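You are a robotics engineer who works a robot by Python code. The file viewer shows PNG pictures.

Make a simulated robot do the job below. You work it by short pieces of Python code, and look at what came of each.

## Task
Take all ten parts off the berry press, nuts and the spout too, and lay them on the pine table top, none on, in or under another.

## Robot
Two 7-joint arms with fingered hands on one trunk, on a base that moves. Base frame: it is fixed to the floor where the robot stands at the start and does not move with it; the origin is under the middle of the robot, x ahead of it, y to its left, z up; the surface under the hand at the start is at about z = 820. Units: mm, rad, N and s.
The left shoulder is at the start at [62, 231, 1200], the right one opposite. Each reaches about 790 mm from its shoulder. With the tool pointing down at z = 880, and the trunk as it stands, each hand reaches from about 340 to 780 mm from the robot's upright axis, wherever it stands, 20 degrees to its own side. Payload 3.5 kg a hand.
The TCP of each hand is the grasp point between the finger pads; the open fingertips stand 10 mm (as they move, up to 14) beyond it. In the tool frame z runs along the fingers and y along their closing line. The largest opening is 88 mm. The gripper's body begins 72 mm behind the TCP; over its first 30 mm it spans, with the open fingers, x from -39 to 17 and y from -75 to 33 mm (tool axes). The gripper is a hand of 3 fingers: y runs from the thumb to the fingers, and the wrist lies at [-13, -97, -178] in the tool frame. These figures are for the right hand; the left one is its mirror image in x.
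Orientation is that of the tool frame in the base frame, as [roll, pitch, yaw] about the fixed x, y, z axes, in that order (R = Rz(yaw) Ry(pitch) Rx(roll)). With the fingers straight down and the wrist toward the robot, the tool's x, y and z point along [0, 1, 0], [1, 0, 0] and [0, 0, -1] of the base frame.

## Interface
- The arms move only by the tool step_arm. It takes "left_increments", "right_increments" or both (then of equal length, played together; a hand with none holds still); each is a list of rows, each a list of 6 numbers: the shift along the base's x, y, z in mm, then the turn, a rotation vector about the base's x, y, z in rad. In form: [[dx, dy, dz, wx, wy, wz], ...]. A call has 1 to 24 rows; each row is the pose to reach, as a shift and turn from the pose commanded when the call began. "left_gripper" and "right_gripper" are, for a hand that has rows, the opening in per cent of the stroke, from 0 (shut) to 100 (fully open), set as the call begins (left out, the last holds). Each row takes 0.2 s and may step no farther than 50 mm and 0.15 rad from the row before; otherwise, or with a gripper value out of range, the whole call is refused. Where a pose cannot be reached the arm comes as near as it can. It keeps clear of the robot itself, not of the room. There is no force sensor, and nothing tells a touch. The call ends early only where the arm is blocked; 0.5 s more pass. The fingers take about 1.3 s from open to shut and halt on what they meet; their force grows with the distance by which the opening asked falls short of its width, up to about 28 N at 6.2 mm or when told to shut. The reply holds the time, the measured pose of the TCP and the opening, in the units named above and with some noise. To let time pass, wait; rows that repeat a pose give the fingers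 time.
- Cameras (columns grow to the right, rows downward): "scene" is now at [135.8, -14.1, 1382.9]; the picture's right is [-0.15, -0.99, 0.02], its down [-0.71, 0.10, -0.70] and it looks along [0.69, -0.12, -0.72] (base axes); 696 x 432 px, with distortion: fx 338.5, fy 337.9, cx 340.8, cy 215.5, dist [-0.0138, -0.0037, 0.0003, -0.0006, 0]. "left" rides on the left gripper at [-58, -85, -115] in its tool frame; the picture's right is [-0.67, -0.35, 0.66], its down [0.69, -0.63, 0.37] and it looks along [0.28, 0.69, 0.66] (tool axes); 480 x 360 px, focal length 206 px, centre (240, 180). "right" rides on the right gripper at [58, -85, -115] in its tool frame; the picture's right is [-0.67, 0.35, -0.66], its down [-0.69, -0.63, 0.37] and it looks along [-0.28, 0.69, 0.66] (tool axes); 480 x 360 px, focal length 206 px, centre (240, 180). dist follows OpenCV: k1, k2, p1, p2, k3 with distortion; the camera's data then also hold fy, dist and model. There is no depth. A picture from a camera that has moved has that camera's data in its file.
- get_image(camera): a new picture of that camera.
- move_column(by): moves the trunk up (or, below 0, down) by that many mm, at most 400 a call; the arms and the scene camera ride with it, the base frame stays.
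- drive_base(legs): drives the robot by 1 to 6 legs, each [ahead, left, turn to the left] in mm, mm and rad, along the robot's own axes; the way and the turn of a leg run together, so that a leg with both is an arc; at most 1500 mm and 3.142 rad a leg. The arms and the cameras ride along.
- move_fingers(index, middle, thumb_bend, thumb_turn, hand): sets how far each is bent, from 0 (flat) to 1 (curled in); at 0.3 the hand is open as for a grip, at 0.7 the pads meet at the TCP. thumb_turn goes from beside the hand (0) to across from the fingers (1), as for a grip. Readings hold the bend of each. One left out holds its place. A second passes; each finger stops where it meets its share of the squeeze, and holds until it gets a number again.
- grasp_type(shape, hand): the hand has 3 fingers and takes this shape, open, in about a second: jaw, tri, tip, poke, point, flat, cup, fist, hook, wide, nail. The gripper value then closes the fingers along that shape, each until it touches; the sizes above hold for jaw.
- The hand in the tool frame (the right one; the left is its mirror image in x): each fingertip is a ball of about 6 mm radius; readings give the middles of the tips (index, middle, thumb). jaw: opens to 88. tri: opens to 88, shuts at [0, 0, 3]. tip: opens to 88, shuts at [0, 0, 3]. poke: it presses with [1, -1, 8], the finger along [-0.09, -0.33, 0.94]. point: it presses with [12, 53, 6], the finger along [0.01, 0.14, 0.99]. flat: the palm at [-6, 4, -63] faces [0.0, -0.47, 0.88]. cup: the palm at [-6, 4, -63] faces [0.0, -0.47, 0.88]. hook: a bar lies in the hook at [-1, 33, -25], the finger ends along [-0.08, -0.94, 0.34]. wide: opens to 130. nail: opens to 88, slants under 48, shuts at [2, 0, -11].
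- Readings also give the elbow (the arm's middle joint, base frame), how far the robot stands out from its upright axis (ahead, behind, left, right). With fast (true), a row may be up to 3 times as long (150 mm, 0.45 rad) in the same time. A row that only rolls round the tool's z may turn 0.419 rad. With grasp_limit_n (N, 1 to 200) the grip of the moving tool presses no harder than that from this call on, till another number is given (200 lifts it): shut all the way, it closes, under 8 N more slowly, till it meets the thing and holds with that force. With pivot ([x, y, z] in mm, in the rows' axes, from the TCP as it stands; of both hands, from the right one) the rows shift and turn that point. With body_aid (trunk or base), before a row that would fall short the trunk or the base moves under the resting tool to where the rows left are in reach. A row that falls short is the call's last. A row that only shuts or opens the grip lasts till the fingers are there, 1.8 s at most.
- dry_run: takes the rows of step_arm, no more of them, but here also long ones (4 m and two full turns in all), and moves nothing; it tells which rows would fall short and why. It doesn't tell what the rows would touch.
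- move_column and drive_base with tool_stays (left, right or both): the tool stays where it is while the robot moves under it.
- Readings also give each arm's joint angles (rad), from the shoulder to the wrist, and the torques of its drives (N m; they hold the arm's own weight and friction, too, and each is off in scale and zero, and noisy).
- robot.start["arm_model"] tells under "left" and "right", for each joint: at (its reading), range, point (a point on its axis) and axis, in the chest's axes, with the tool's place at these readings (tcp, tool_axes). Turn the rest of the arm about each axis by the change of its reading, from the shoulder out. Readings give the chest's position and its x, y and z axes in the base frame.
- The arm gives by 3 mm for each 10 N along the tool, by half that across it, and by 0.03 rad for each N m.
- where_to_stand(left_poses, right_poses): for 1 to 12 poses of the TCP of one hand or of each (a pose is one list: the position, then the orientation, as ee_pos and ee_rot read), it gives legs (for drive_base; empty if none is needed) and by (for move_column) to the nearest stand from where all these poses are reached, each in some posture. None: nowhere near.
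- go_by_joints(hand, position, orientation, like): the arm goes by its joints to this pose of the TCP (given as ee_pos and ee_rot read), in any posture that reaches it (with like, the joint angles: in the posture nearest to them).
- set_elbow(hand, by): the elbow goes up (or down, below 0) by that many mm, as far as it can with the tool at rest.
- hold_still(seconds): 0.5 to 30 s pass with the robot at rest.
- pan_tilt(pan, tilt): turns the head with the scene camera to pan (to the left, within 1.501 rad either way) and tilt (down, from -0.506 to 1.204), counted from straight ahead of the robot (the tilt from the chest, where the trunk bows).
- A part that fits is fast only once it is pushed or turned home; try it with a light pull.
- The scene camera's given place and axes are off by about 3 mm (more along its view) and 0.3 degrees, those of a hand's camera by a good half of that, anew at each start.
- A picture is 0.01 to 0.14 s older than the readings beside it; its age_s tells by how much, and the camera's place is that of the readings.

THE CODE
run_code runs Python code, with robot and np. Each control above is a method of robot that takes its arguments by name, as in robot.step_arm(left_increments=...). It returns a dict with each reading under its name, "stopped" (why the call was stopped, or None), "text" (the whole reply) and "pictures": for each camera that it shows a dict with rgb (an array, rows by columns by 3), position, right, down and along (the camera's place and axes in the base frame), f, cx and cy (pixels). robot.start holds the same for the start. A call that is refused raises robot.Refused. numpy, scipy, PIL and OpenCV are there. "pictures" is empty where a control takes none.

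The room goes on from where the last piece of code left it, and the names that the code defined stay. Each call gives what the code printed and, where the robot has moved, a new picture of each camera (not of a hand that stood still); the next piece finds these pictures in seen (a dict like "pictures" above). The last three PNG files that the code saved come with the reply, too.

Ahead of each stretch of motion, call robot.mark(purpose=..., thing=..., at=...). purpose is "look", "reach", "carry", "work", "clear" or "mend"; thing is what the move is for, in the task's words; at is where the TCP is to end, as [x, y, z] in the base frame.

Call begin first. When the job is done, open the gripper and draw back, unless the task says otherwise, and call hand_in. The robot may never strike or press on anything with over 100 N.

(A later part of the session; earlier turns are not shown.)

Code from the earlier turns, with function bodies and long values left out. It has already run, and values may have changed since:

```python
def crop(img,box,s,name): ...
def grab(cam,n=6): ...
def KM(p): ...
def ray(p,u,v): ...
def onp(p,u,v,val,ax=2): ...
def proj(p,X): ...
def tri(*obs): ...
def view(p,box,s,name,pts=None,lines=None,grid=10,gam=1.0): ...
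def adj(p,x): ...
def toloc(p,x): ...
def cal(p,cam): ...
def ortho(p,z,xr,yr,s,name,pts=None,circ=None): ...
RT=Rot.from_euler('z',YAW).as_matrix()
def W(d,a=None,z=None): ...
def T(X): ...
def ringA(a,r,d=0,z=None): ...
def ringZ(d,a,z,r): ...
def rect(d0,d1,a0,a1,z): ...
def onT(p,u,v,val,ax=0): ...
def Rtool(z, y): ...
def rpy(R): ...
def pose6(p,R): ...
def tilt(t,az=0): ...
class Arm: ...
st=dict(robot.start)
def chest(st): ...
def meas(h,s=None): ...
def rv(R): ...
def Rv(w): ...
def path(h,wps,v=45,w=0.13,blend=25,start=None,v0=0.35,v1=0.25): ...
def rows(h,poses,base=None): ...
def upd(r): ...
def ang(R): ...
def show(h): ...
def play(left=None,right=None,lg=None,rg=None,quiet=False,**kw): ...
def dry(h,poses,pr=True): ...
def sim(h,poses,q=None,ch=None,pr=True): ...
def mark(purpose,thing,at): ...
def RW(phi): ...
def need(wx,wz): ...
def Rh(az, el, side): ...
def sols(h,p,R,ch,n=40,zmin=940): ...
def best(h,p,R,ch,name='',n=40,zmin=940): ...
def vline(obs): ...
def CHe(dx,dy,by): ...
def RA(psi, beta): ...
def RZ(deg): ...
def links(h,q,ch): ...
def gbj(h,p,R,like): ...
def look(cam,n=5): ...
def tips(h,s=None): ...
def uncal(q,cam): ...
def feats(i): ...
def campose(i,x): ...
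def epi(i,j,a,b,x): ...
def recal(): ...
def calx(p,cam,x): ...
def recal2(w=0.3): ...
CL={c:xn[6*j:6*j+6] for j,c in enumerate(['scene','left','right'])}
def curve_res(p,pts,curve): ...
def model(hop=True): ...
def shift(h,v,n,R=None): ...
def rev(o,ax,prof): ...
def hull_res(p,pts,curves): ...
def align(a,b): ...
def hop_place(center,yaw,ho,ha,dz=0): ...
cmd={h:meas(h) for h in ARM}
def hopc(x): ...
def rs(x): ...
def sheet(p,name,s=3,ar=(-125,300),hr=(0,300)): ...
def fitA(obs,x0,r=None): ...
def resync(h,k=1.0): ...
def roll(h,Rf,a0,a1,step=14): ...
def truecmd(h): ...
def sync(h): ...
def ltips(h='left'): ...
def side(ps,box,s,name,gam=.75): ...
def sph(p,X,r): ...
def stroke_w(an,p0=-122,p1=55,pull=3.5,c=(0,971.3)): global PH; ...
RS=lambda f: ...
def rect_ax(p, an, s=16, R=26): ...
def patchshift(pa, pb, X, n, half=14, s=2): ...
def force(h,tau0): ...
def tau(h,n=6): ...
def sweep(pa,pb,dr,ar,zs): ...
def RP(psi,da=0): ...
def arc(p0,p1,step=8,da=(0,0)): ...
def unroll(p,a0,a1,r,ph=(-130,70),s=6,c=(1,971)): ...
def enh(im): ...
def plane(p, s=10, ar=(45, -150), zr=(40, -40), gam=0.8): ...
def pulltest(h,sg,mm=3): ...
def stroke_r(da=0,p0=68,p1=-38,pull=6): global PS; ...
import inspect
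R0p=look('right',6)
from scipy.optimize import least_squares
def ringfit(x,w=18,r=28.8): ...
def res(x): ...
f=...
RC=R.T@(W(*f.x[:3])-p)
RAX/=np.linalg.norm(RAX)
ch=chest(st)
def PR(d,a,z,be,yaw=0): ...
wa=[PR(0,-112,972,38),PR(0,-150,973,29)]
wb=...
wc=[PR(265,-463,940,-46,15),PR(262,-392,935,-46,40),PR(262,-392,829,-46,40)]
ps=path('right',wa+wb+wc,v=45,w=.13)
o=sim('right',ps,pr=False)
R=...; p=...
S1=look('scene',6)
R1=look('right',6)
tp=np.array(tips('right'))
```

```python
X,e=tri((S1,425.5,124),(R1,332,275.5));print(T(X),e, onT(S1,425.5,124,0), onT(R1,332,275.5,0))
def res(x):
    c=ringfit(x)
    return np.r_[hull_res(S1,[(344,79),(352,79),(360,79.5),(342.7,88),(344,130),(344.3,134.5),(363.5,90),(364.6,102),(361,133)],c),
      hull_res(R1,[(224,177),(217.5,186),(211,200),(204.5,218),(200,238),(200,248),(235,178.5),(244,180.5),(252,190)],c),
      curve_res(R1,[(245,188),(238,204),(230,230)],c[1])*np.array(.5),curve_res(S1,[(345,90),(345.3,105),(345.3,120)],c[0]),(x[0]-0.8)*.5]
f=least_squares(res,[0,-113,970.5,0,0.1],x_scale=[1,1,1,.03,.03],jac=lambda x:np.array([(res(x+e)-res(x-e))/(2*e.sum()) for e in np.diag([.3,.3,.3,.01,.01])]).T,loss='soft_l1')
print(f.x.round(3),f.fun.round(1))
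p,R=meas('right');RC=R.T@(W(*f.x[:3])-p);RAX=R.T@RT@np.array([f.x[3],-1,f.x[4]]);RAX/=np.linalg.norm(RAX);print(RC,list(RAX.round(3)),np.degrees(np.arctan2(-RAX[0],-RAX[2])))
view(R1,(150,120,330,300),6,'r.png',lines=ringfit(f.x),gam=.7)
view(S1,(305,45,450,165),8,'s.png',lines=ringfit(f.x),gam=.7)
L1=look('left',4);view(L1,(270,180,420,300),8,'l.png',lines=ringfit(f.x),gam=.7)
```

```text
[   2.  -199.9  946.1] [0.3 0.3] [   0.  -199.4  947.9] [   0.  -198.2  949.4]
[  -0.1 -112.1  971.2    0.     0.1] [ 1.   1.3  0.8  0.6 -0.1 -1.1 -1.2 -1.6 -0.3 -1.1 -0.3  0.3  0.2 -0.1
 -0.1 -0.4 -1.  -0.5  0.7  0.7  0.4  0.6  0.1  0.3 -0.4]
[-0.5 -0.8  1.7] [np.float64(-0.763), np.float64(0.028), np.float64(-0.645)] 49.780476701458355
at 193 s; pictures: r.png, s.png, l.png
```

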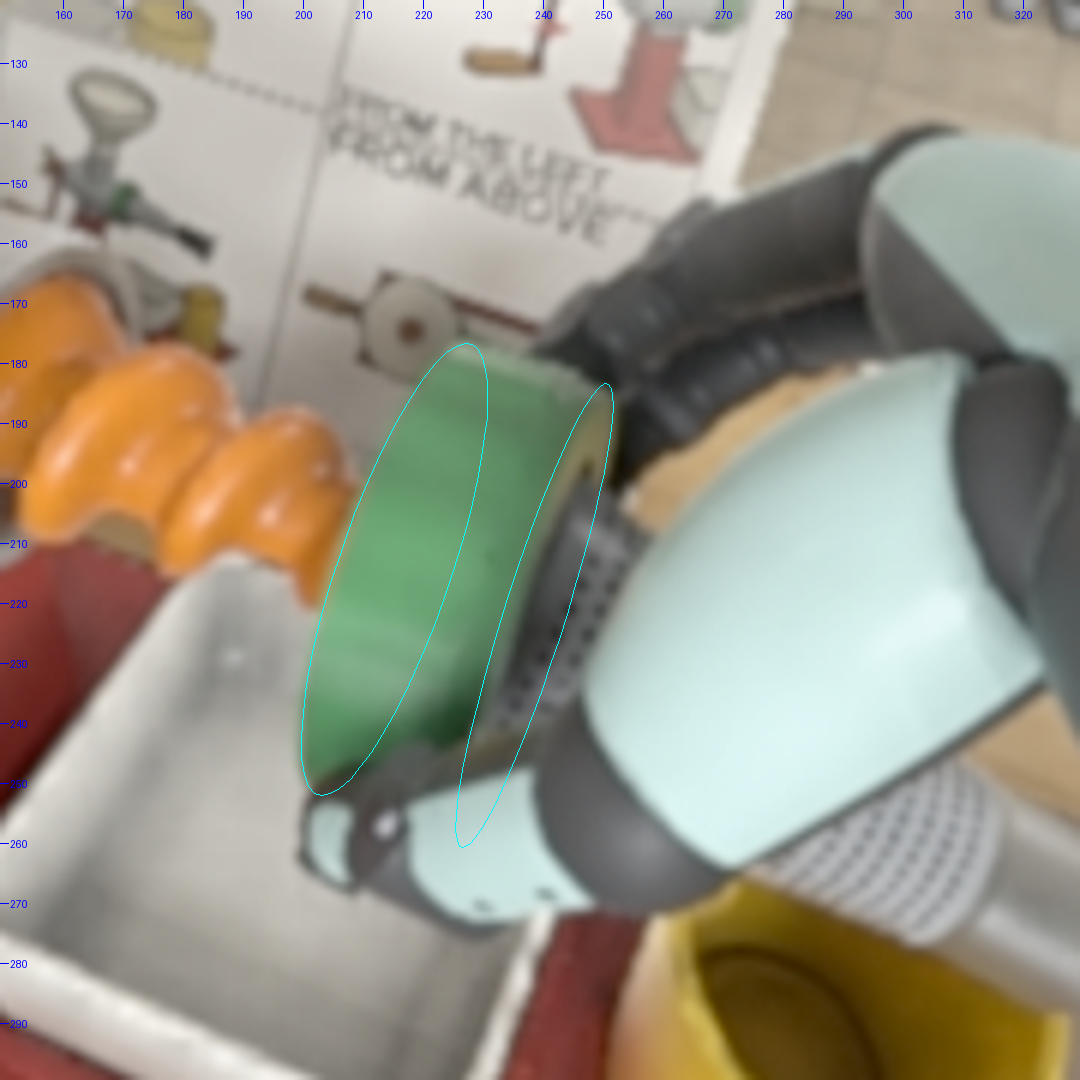

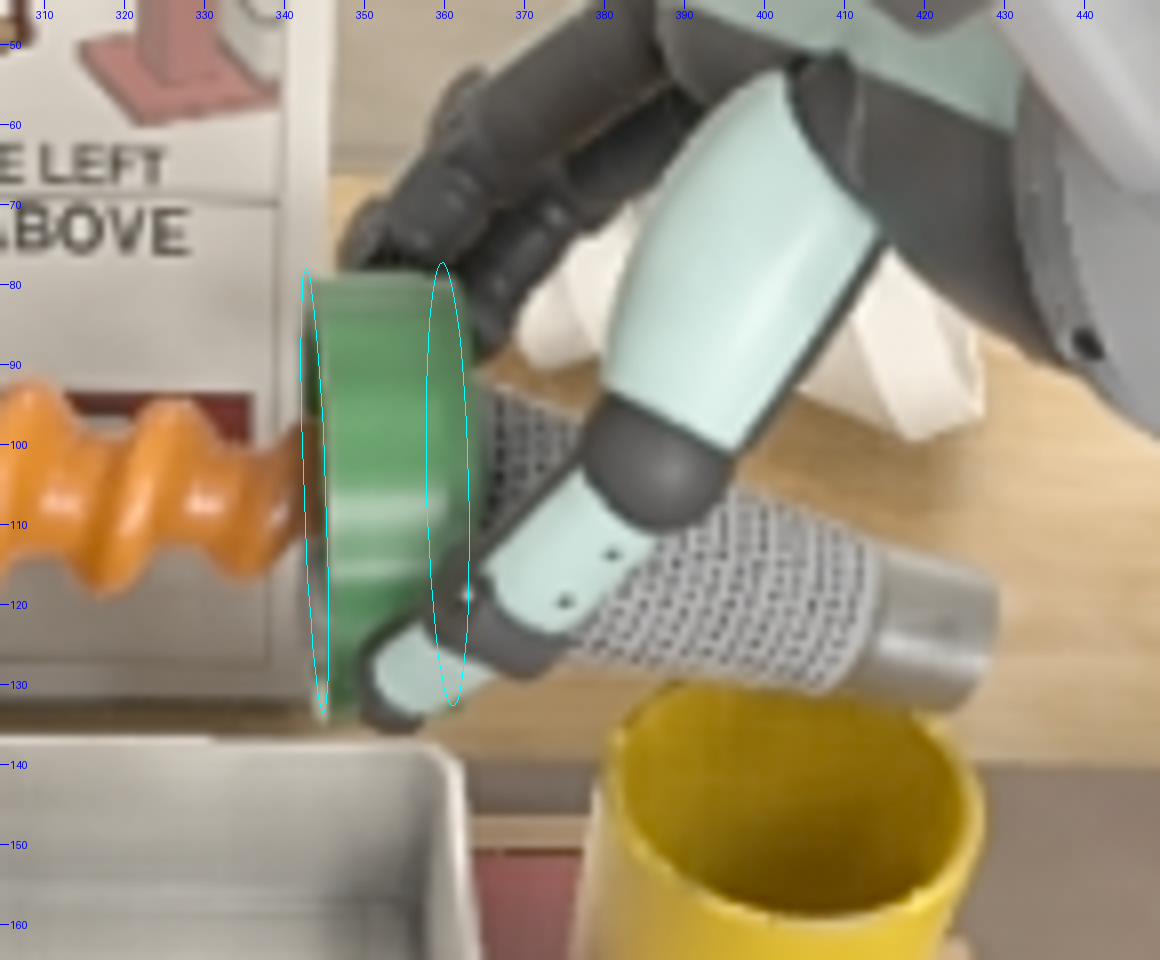

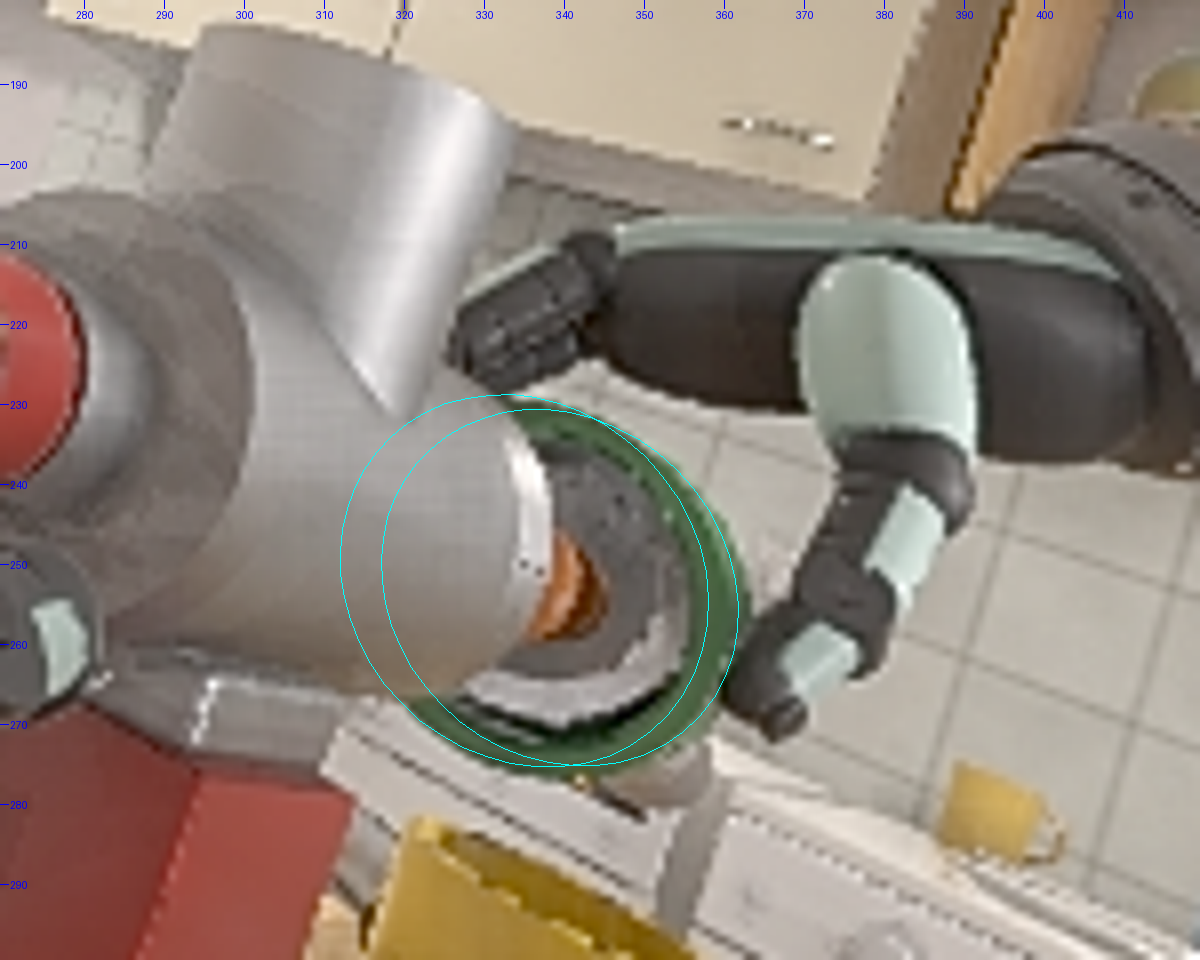

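```python
w=[PR(0,-148,974,30),PR(12,-200,985,24),PR(150,-380,950,19,-15),PR(258,-459,885,9,-21),PR(265,-463,851,-14,-8)]
ps=path('right',w,v=30,w=.12)
print(len(ps));dry('right',ps)
play(right=ps);ltips('right')
S1=look('scene',6);R1=look('right',6)
tp=np.array(tips('right'))
c=proj(S1,meas('right')[0][None])[0].astype(int);print(c)
view(S1,(c[0]-70,c[1]-60,c[0]+70,c[1]+45),8,'s.png',pts=tp,gam=.7)
view(R1,(130,100,370,310),5,'r.png',pts=tp,gam=.7)
```

```text
21
21 every row is in reach
right T [ 265.9 -464.5  852.1] err [ 0.9 -1.5  1.1] rot err [-0.  -0.1  0. ] grip 50.6 q [1.59, 1.03, -1.16, 0.8, 1.42, -1.23, 0.75] elbow [-117.  -458.2 1034.8] t 197.7
[[5.1, 32.7, 3.6], [-9.6, 32.2, 2.9], [0.9, -32.2, 2.9]] [array([ 298.8, -465.1,  847.5]), array([ 296.4, -478.9,  851.7]), array([ 234. , -459.9,  849. ])]
[524  73]
at 198 s; pictures: scene, right, s.png, r.png
```

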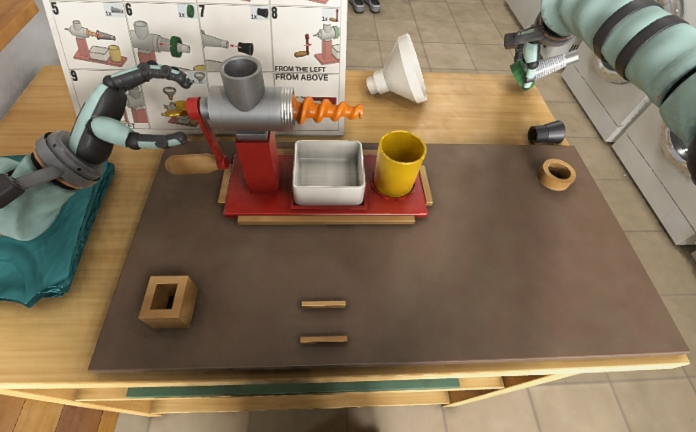

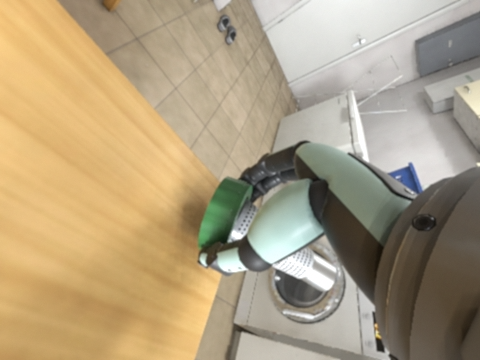

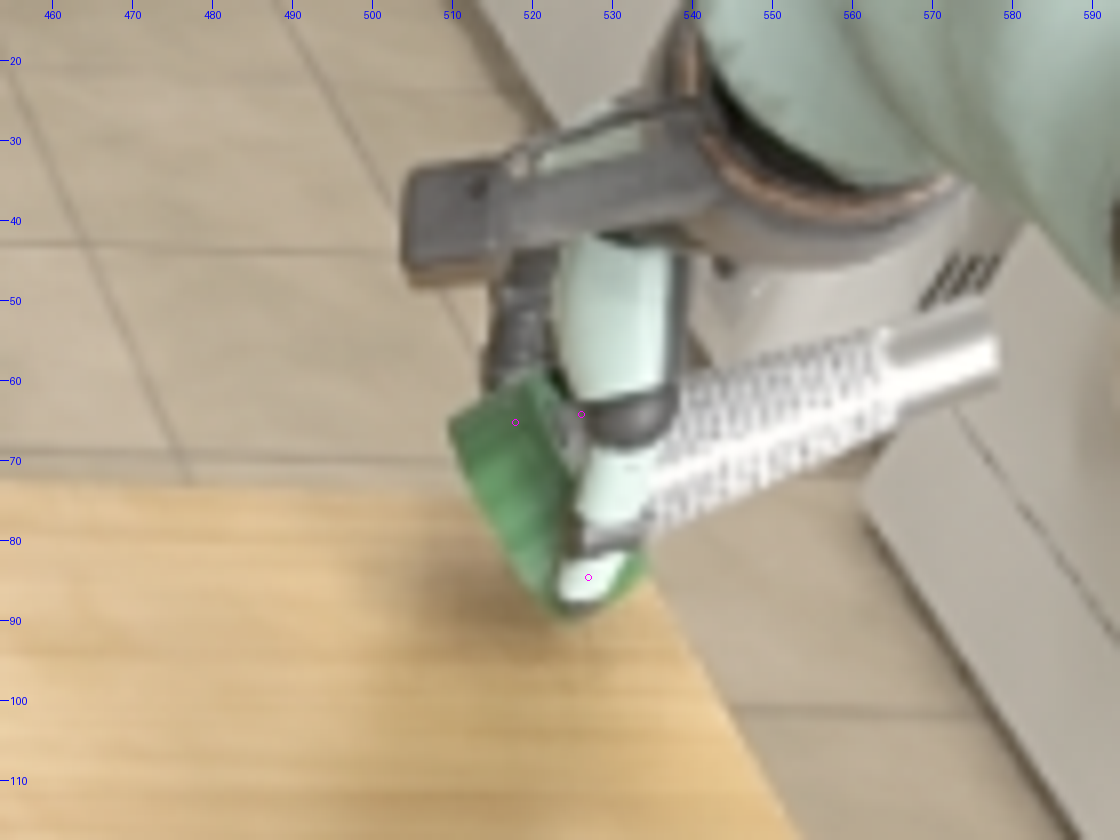

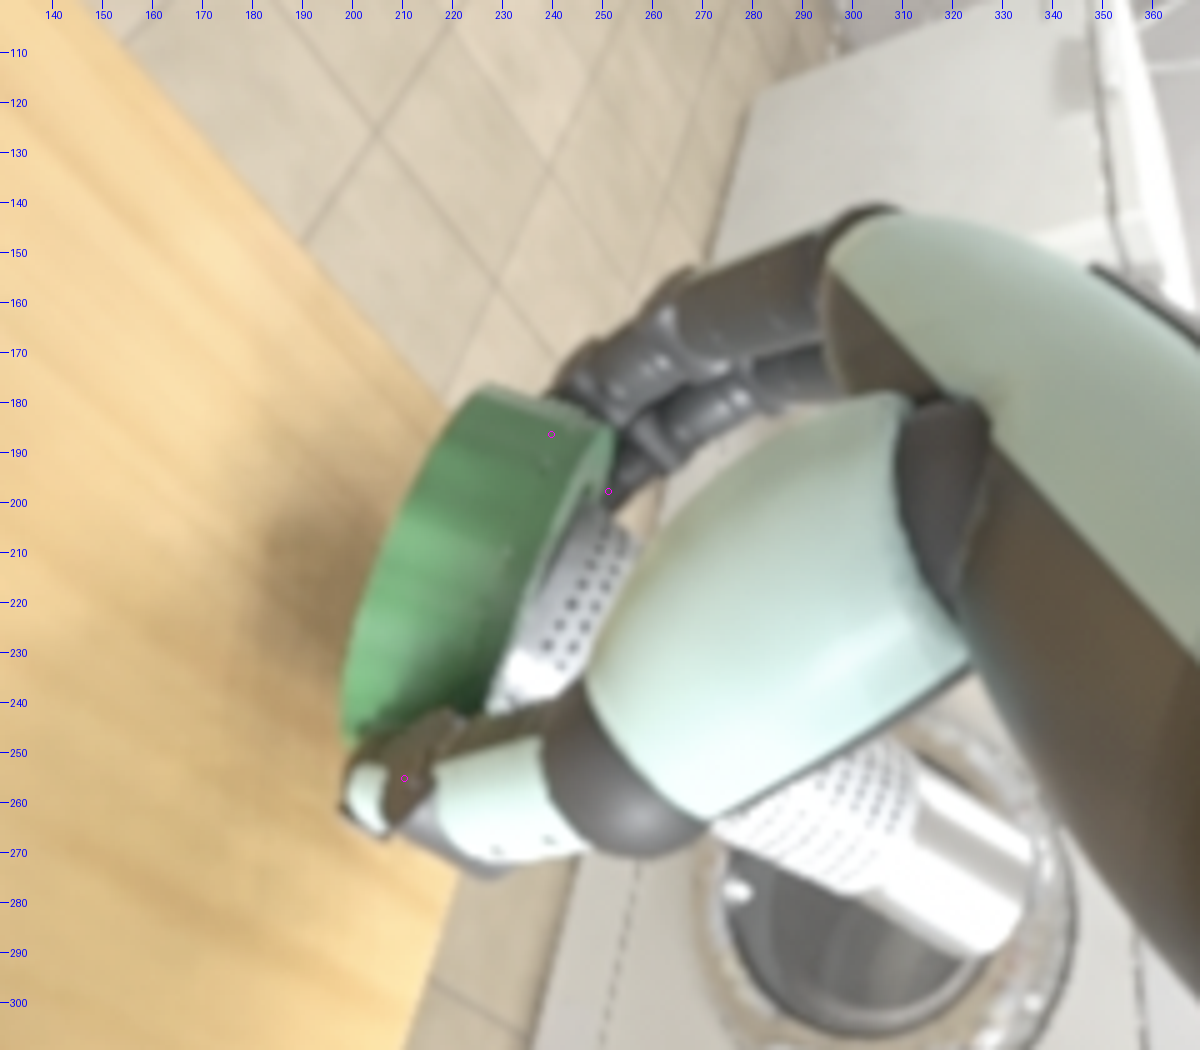

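```python
for u,v in [(219,180),(148,110),(221,277),(211,320)]: print(onT(R1,u,v,820,2))
for u,v in [(460,73),(505,74),(536,86),(553,116)]: print(onT(S1,u,v,820,2))
def ringfit2(x,w=18,r=28.8):
    p,R=meas('right');return rev(p+R@x[:3],R@np.array([-np.sin(x[3]),x[4],-np.cos(x[3])]),[(-w/2,r),(w/2,r)])
def res(x):
    c=ringfit2(x)
    return np.r_[hull_res(S1,[(509.6,66),(515,62),(520,59.3),(512,72),(517,81),(521.5,87.3),(525.5,89.8),(530,88),(534,82)],c),
      hull_res(R1,[(226,176.3),(218,184),(210,198),(202.5,217),(198,238),(199,248),(235,178),(245,181),(252.3,187)],c),
      curve_res(R1,[(246,189),(238,205),(228,230)],c[1])*np.array(.5),(x[1])*.7]
f=least_squares(res,[0,0,1,.85,0],x_scale=[1,1,1,.03,.03],jac=lambda x:np.array([(res(x+e)-res(x-e))/(2*e.sum()) for e in np.diag([.3,.3,.3,.01,.01])]).T,loss='soft_l1')
print([round(float(v),3) for v in f.x],np.degrees(f.x[3:]),f.fun.round(1));XR=f.x
c=ringfit2(f.x);print(T(np.concatenate(c))[:,2].min())
view(R1,(150,120,330,300),6,'r.png',lines=c,gam=.7)
X,e=tri((S1,577.8,55),(R1,331.5,277.5));print(T(X),e)
```

```text
[ 311.  -462.1  820. ]
[ 304.3 -376.8  820. ]
[ 237.1 -507.7  820. ]
[ 206.  -511.9  820. ]
[ 309.5 -359.7  820. ]
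[ 310.9 -454.8  820. ]
[ 273.3 -507.4  820. ]
[ 183.1 -507.   820. ]
[3.657, -0.353, 2.023, 0.899, -0.008] [51.5 -0.5] [ 0.   0.8  0.8  0.4  0.4  0.4  0.2 -0.6  0.5  0.1 -0.3 -0.3 -0.2  0.2
 -0.3  0.  -0.4 -0.7  0.2  0.2  0.1 -0.2]
824.5727024790898
[ 253.3 -535.2  901.4] [1.8 1.8]
at 198 s; pictures: r.png
```

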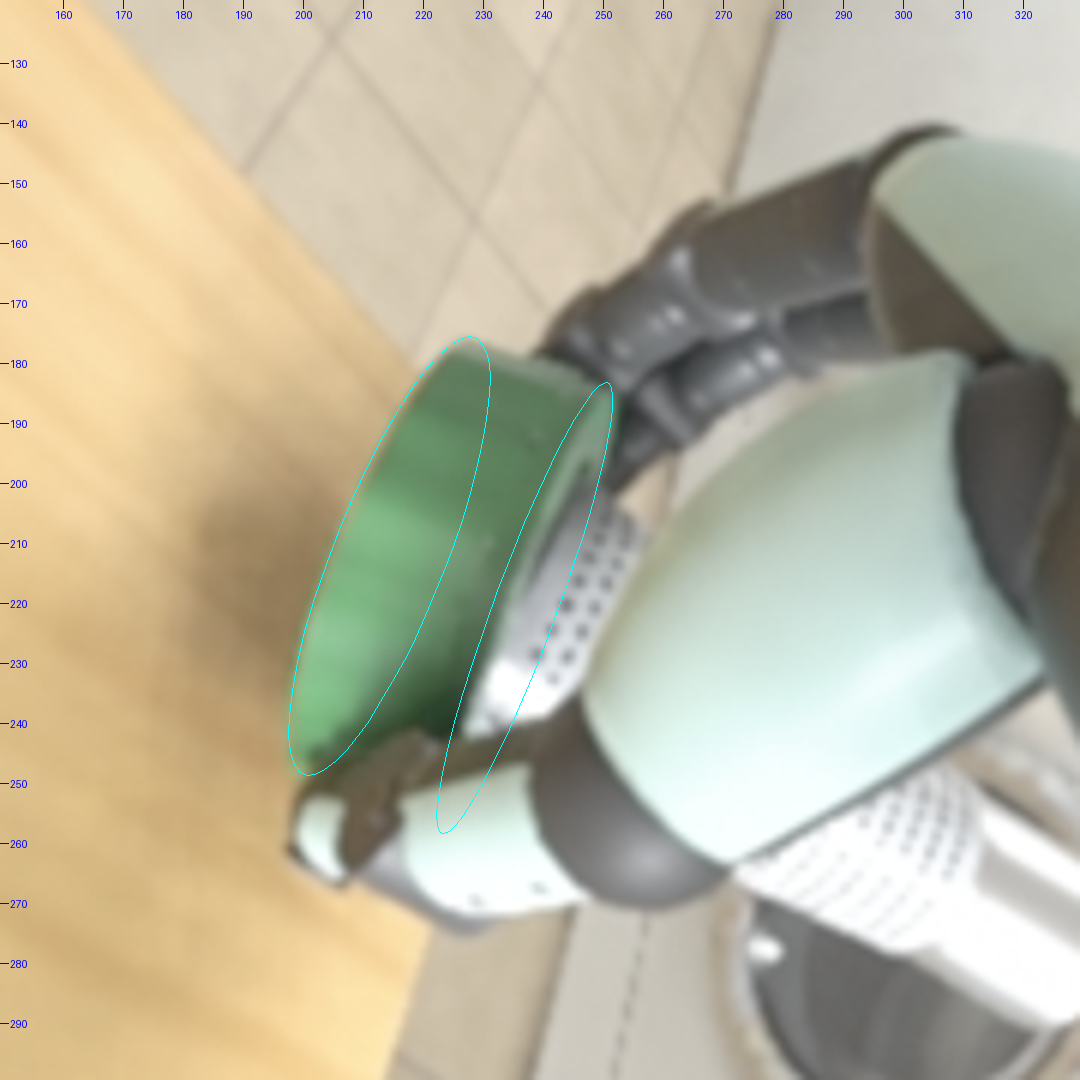

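```python
w=[PR(264,-460,845,-30,3),PR(264,-458,835,-48,14)]
ps=path('right',w,v=12,w=.08,blend=6)
print(len(ps))
play(right=ps);ltips('right')
S1=look('scene',6);R1=look('right',6)
tp=np.array(tips('right'))
c=proj(S1,meas('right')[0][None])[0].astype(int);print(c)
view(S1,(c[0]-70,c[1]-70,c[0]+70,c[1]+45),8,'s.png',pts=tp,gam=.7)
view(R1,(130,100,370,310),5,'r.png',pts=tp,lines=ringfit2(XR),gam=.7)
print(T(np.concatenate(ringfit2(XR)))[:,2].min())
```

```text
11
right T [ 263.7 -457.7  835.1] err [-0.3  0.3  0.1] rot err [-0.2  0.1 -0.1] grip 49.9 q [1.57, 1.08, -1.38, 1.13, 0.95, -1.18, 0.71] elbow [-125.5 -467.6 1023.4] t 200.9
[[5.1, 32.7, 3.6], [-9.6, 32.2, 2.9], [-0.2, -31.5, 1.8]] [array([ 295.2, -449.2,  828.8]), array([ 297. , -458.3,  840.2]), array([ 233.5, -466.7,  834.1])]
[517  80]
820.3246205312623
at 201 s; pictures: scene, right, s.png, r.png
```

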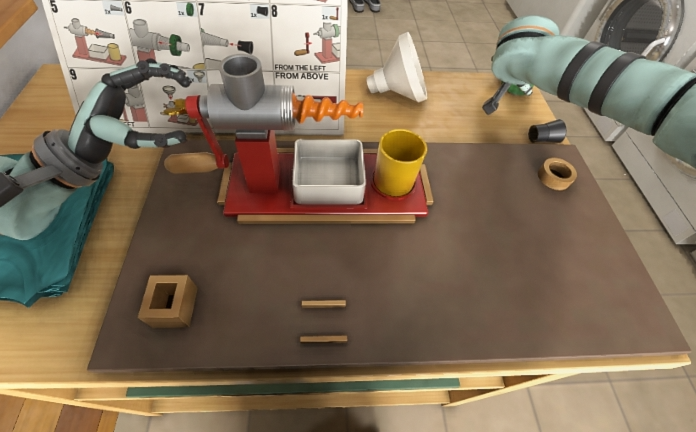

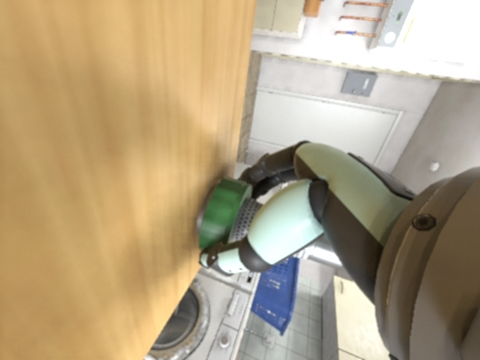

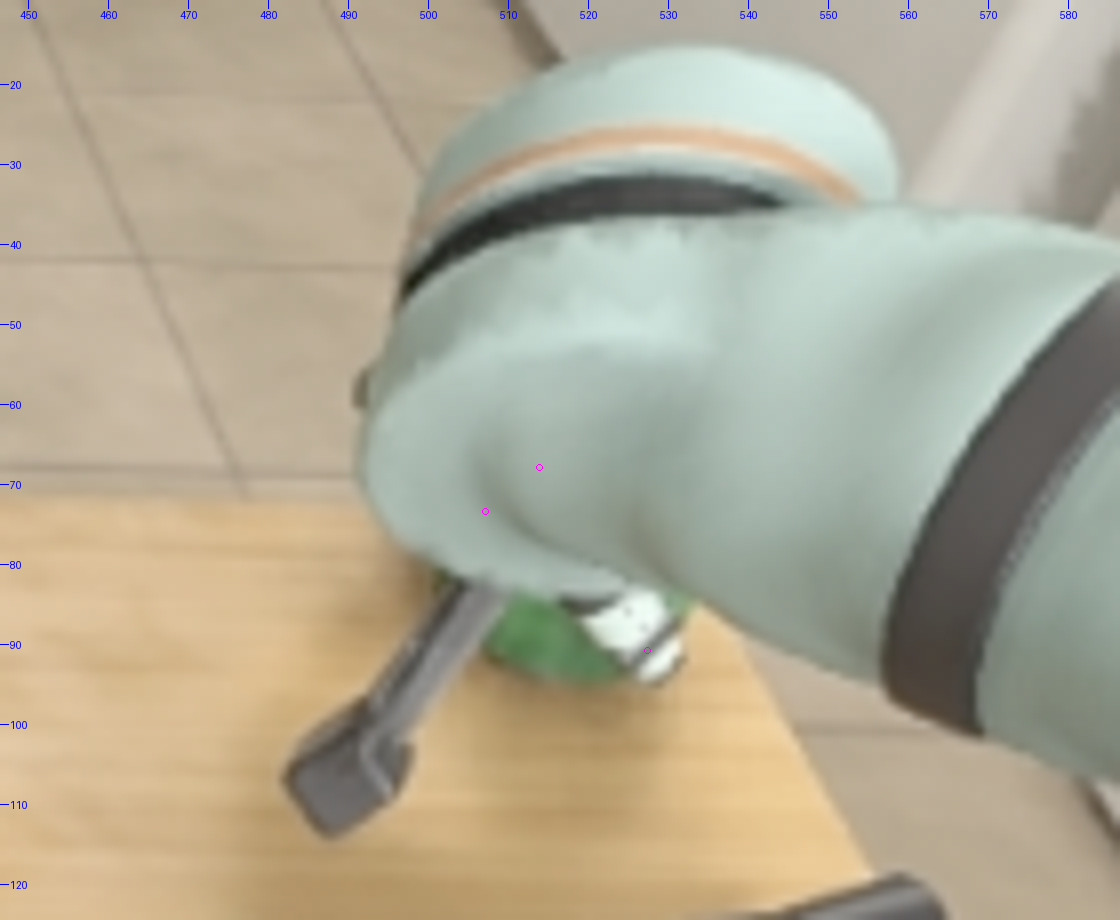

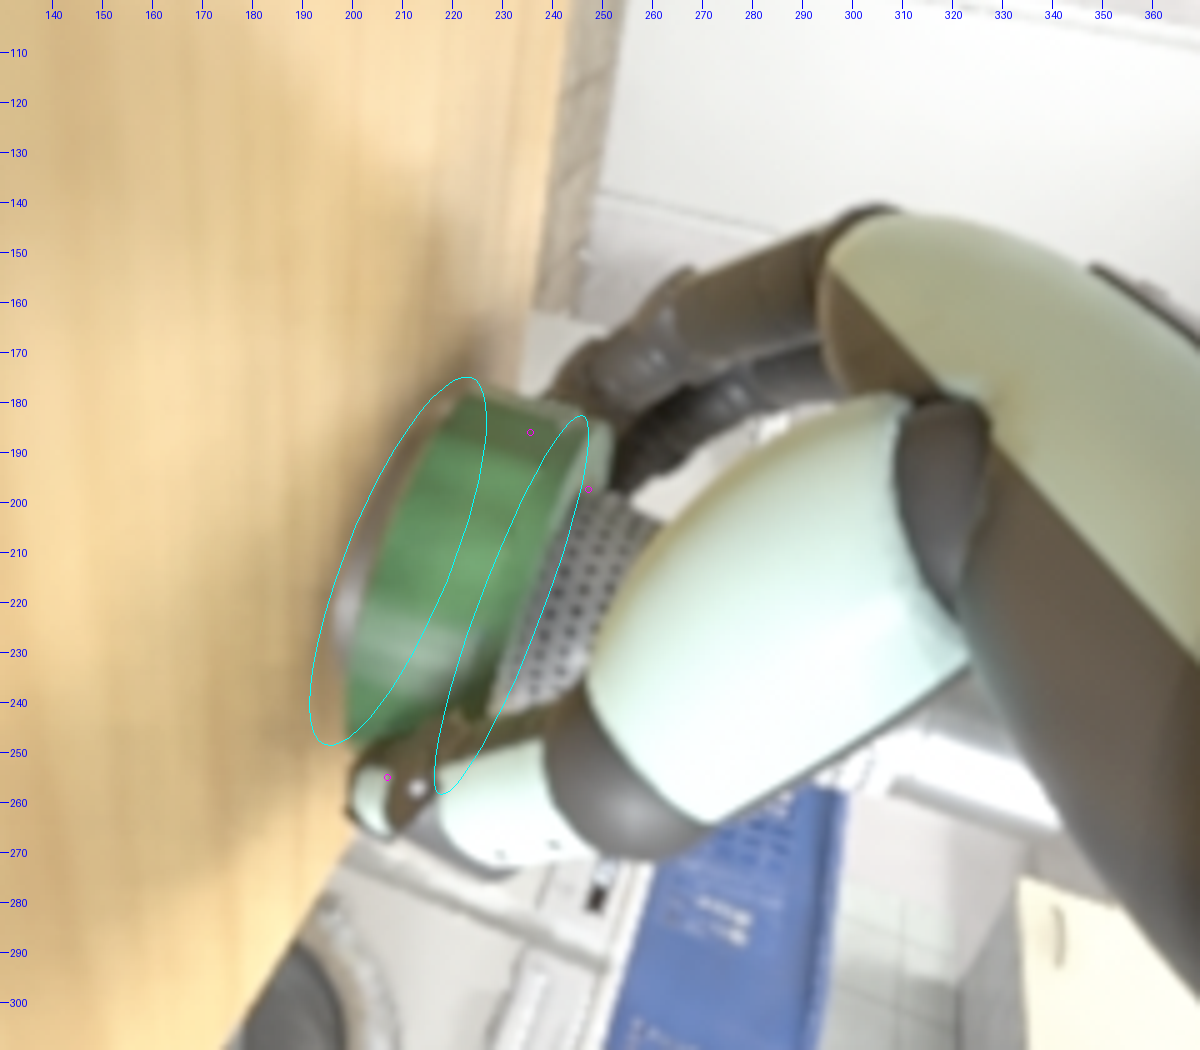

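```python
mark('carry','ring nut',W(262,-388,830))
ps=path('right',[PR(264,-458,870,-48,14)],v=12,v1=1)+path('right',[PR(264,-458,962,-48,16),PR(262,-388,955,-48,40),PR(262,-388,842,-48,45)],v=36,start=PR(264,-458,870,-48,14),blend=18)
print([T(p).round().tolist() for p,R in ps]);dry('right',ps)
play(right=ps);ltips('right')
S1=look('scene',6);R1=look('right',6)
view(S1,(400,10,580,150),6,'s.png',gam=.7)
view(R1,(100,60,400,360),4,'r.png',lines=ringfit2(XR),gam=.7)
```

```text
[[264.0, -458.0, 840.0], [264.0, -458.0, 849.0], [264.0, -458.0, 859.0], [264.0, -458.0, 870.0], [264.0, -458.0, 887.0], [264.0, -458.0, 915.0], [264.0, -458.0, 949.0], [264.0, -441.0, 960.0], [263.0, -421.0, 958.0], [262.0, -401.0, 956.0], [262.0, -388.0, 935.0], [262.0, -388.0, 902.0], [262.0, -388.0, 874.0], [262.0, -388.0, 854.0], [262.0, -388.0, 842.0]]
15 every row is in reach
right T [ 261.6 -387.7  842.8] err [-0.4  0.3  0.8] rot err [0.1 0.1 0. ] grip 49.4 q [1.51, 1.21, -1.31, 1.36, 0.94, -0.76, 0.23] elbow [-149.7 -500.5 1030.8] t 204.3
[[5.1, 32.7, 3.6], [-9.6, 32.2, 2.9], [-0.2, -31.5, 1.8]] [array([ 284.2, -364.1,  836.6]), array([ 290.4, -371.1,  848. ]), array([ 240.3, -411.1,  841.8])]
at 204 s; pictures: scene, right, s.png, r.png
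```

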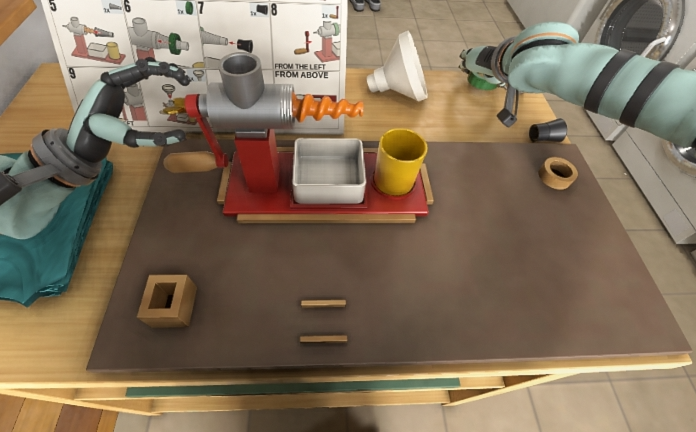

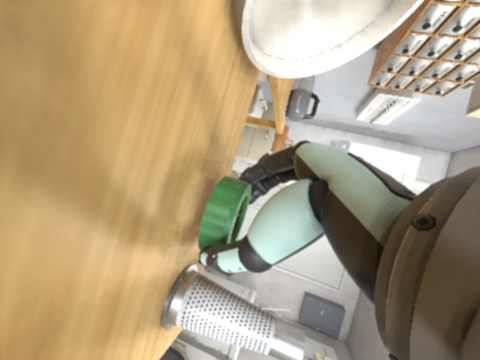

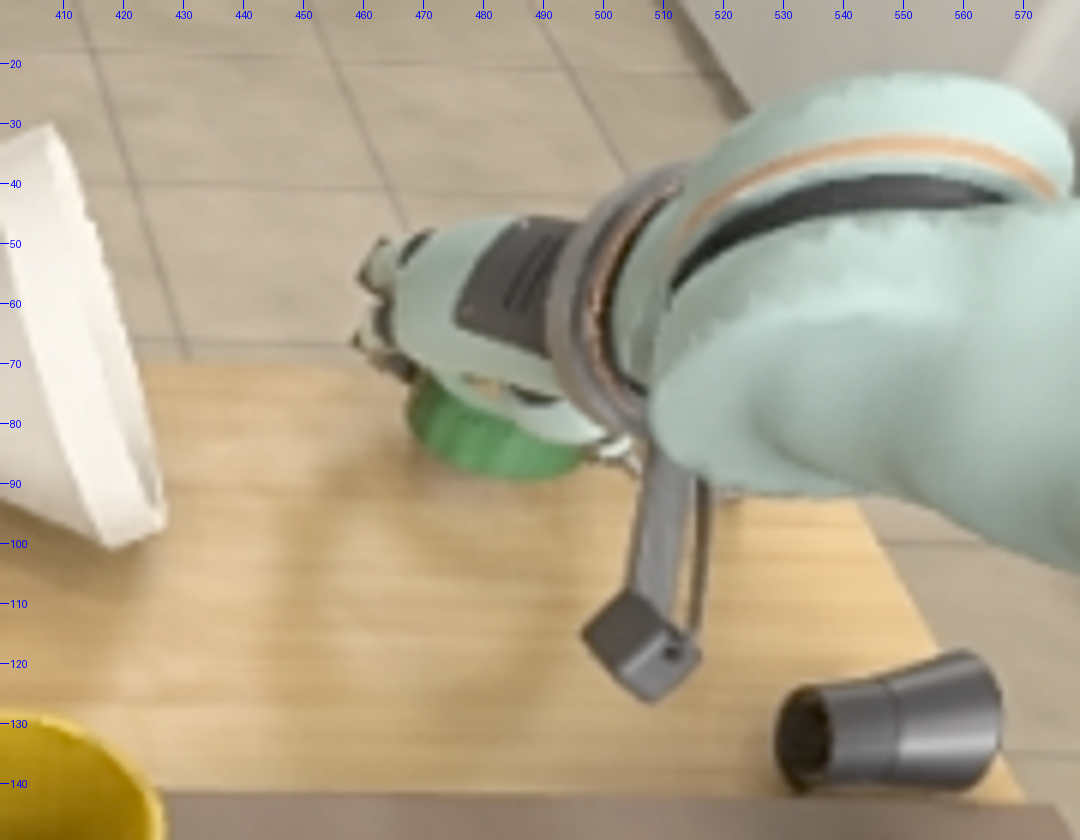

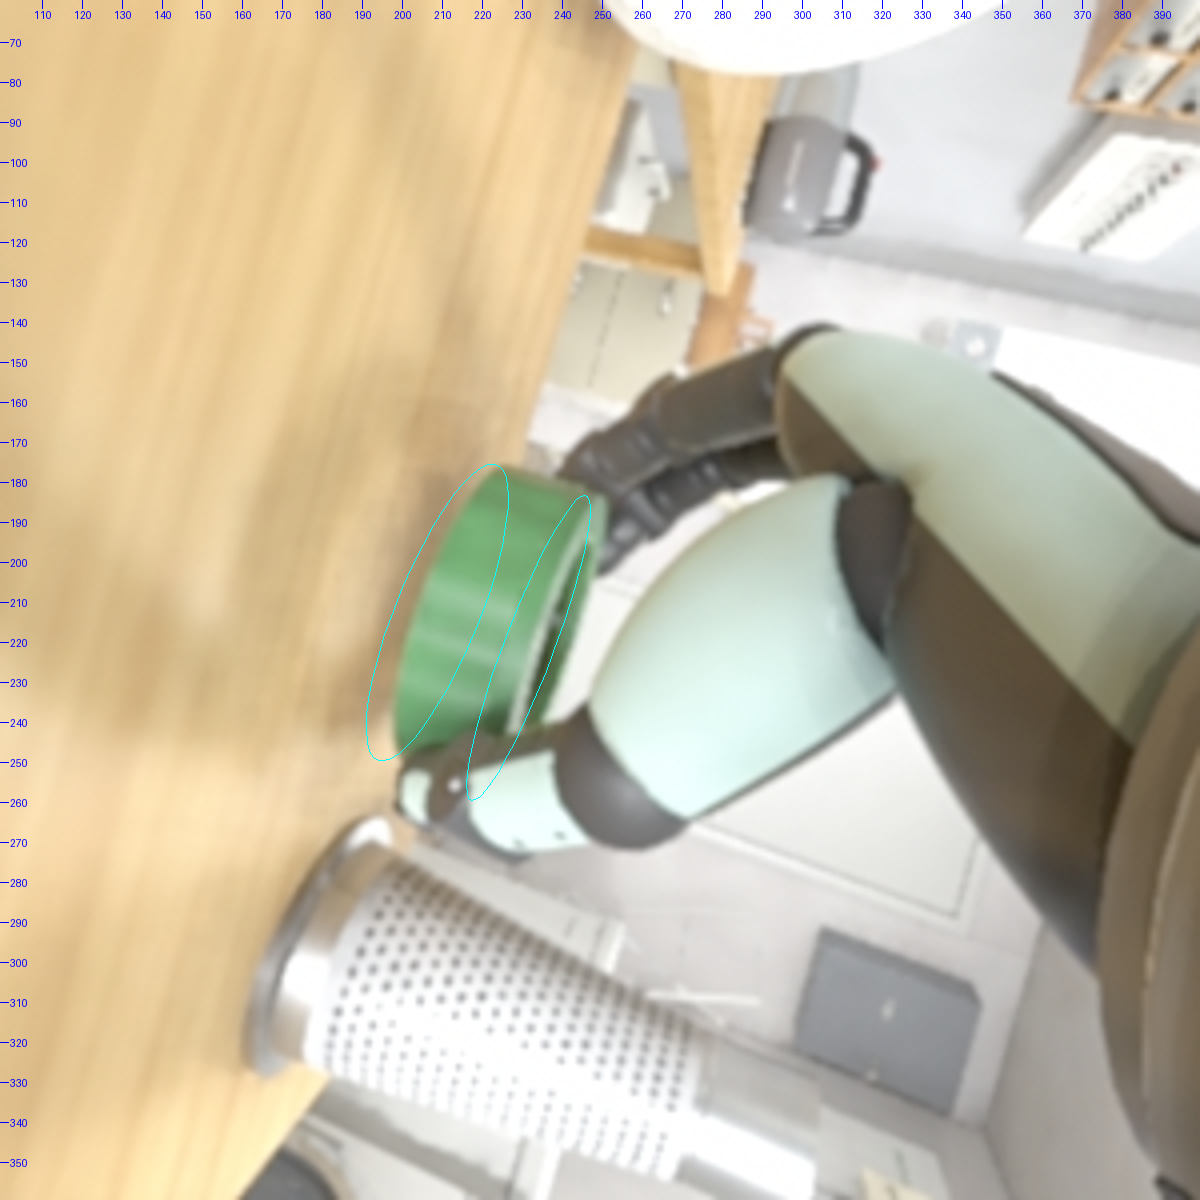

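```python
for P in (R0p,R1):
    p,R=meas('right',P['st']);r=P['raw'];print(R.T@(r['position']-p),[round(float(v),4) for v in R.T@r['right']],[round(float(v),4) for v in R.T@r['along']],'|',R.T@(P['position']-p),[round(float(v),4) for v in R.T@P['along']])
print(CL);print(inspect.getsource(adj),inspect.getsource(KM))
for i in range(4):
    r=upd(robot.get_image(camera='right'));p,R=meas('right');q=r['pictures']['right'];print(T(p),st['right_ee_rot'],R.T@(q['position']-p),[round(float(v),4) for v in R.T@q['along']])
```

```text
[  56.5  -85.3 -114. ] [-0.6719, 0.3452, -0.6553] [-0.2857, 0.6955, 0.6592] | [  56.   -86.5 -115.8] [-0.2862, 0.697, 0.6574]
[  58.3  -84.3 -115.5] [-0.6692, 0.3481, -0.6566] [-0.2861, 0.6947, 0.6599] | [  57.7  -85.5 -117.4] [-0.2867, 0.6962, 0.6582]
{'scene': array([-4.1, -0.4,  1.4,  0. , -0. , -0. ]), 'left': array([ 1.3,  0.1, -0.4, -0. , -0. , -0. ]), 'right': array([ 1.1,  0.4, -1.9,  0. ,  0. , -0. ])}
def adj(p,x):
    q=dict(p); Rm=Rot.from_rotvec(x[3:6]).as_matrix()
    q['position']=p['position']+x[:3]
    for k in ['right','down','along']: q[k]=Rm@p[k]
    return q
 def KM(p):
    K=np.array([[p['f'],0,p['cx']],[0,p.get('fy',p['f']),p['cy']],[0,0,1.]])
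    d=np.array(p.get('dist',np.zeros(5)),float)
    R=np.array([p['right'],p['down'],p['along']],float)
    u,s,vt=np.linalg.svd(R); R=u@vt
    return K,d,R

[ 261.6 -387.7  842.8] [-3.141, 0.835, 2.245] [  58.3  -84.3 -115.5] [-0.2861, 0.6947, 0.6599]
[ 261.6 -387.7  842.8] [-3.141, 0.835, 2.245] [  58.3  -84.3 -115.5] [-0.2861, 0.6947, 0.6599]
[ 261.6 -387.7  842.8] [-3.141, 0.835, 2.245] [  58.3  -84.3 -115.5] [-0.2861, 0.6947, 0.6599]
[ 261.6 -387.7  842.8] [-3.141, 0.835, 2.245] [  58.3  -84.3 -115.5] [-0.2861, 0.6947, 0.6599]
at 204 s; pictures: none, as the robot has not moved
```

```python
def PV(d,a,z,yaw=0,t=0): return (W(d,a,z),RZ(yaw)@tilt(t,0))
play(right=path('right',[PR(262,-388,832.2,-48,45)],v=7))
mark('clear','ring nut',W(245,-380,900))
play(right=[cmd['right']]*2,rg=84,quiet=True)
R2=look('right',3)
w=[PR(259,-388,865,-48,45),PR(235,-378,925,-40,42),PV(110,-285,985,15,5),PV(0,-177.5,975,0),PV(0,-177.5,938,0)]
ps=path('right',w,v=42,w=.13)
o=sim('right',ps,pr=False);print(min(x[3][2] for x in o),max(x[1] for x in o),o[-1][0]);dry('right',ps)
mark('reach','cup',W(0,-177.5,903))
play(right=ps,rg=94)
S1=look('scene',6);R1=look('right',6)
L=[ringZ(0,-179,921,28.5),ringZ(0,-179,850,26)]
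view(S1,(330,10,580,210),4.5,'s.png',lines=L,gam=.7)
view(R1,(100,100,400,360),4,'r.png',lines=L,pts=np.array(tips('right')),gam=.7)
view(R2,(100,60,400,360),3,'r2.png',gam=.7)
```

```text
right T [ 263.3 -387.2  832.7] err [1.3 0.8 0.5] rot err [0.1 0.1 0. ] grip 49.4 q [1.49, 1.19, -1.3, 1.35, 0.91, -0.74, 0.25] elbow [-142.5 -499.8 1024.1] t 205.2
1032.9270692602295 7.776964145098638e-06 [ 2.   1.2 -1.4  2.2  1.8 -1.7  2.1]
15 every row is in reach
right T [   1.  -178.1  935.5] err [ 1.  -0.6 -2.5] rot err [ 0.  -0.   0.2] grip 80.6 q [2.05, 1.23, -1.44, 2.2, 1.76, -1.72, 2.11] elbow [-147.2 -475.3 1143. ] t 210.0
at 210 s; pictures: scene, right, s.png, r.png, r2.png
```

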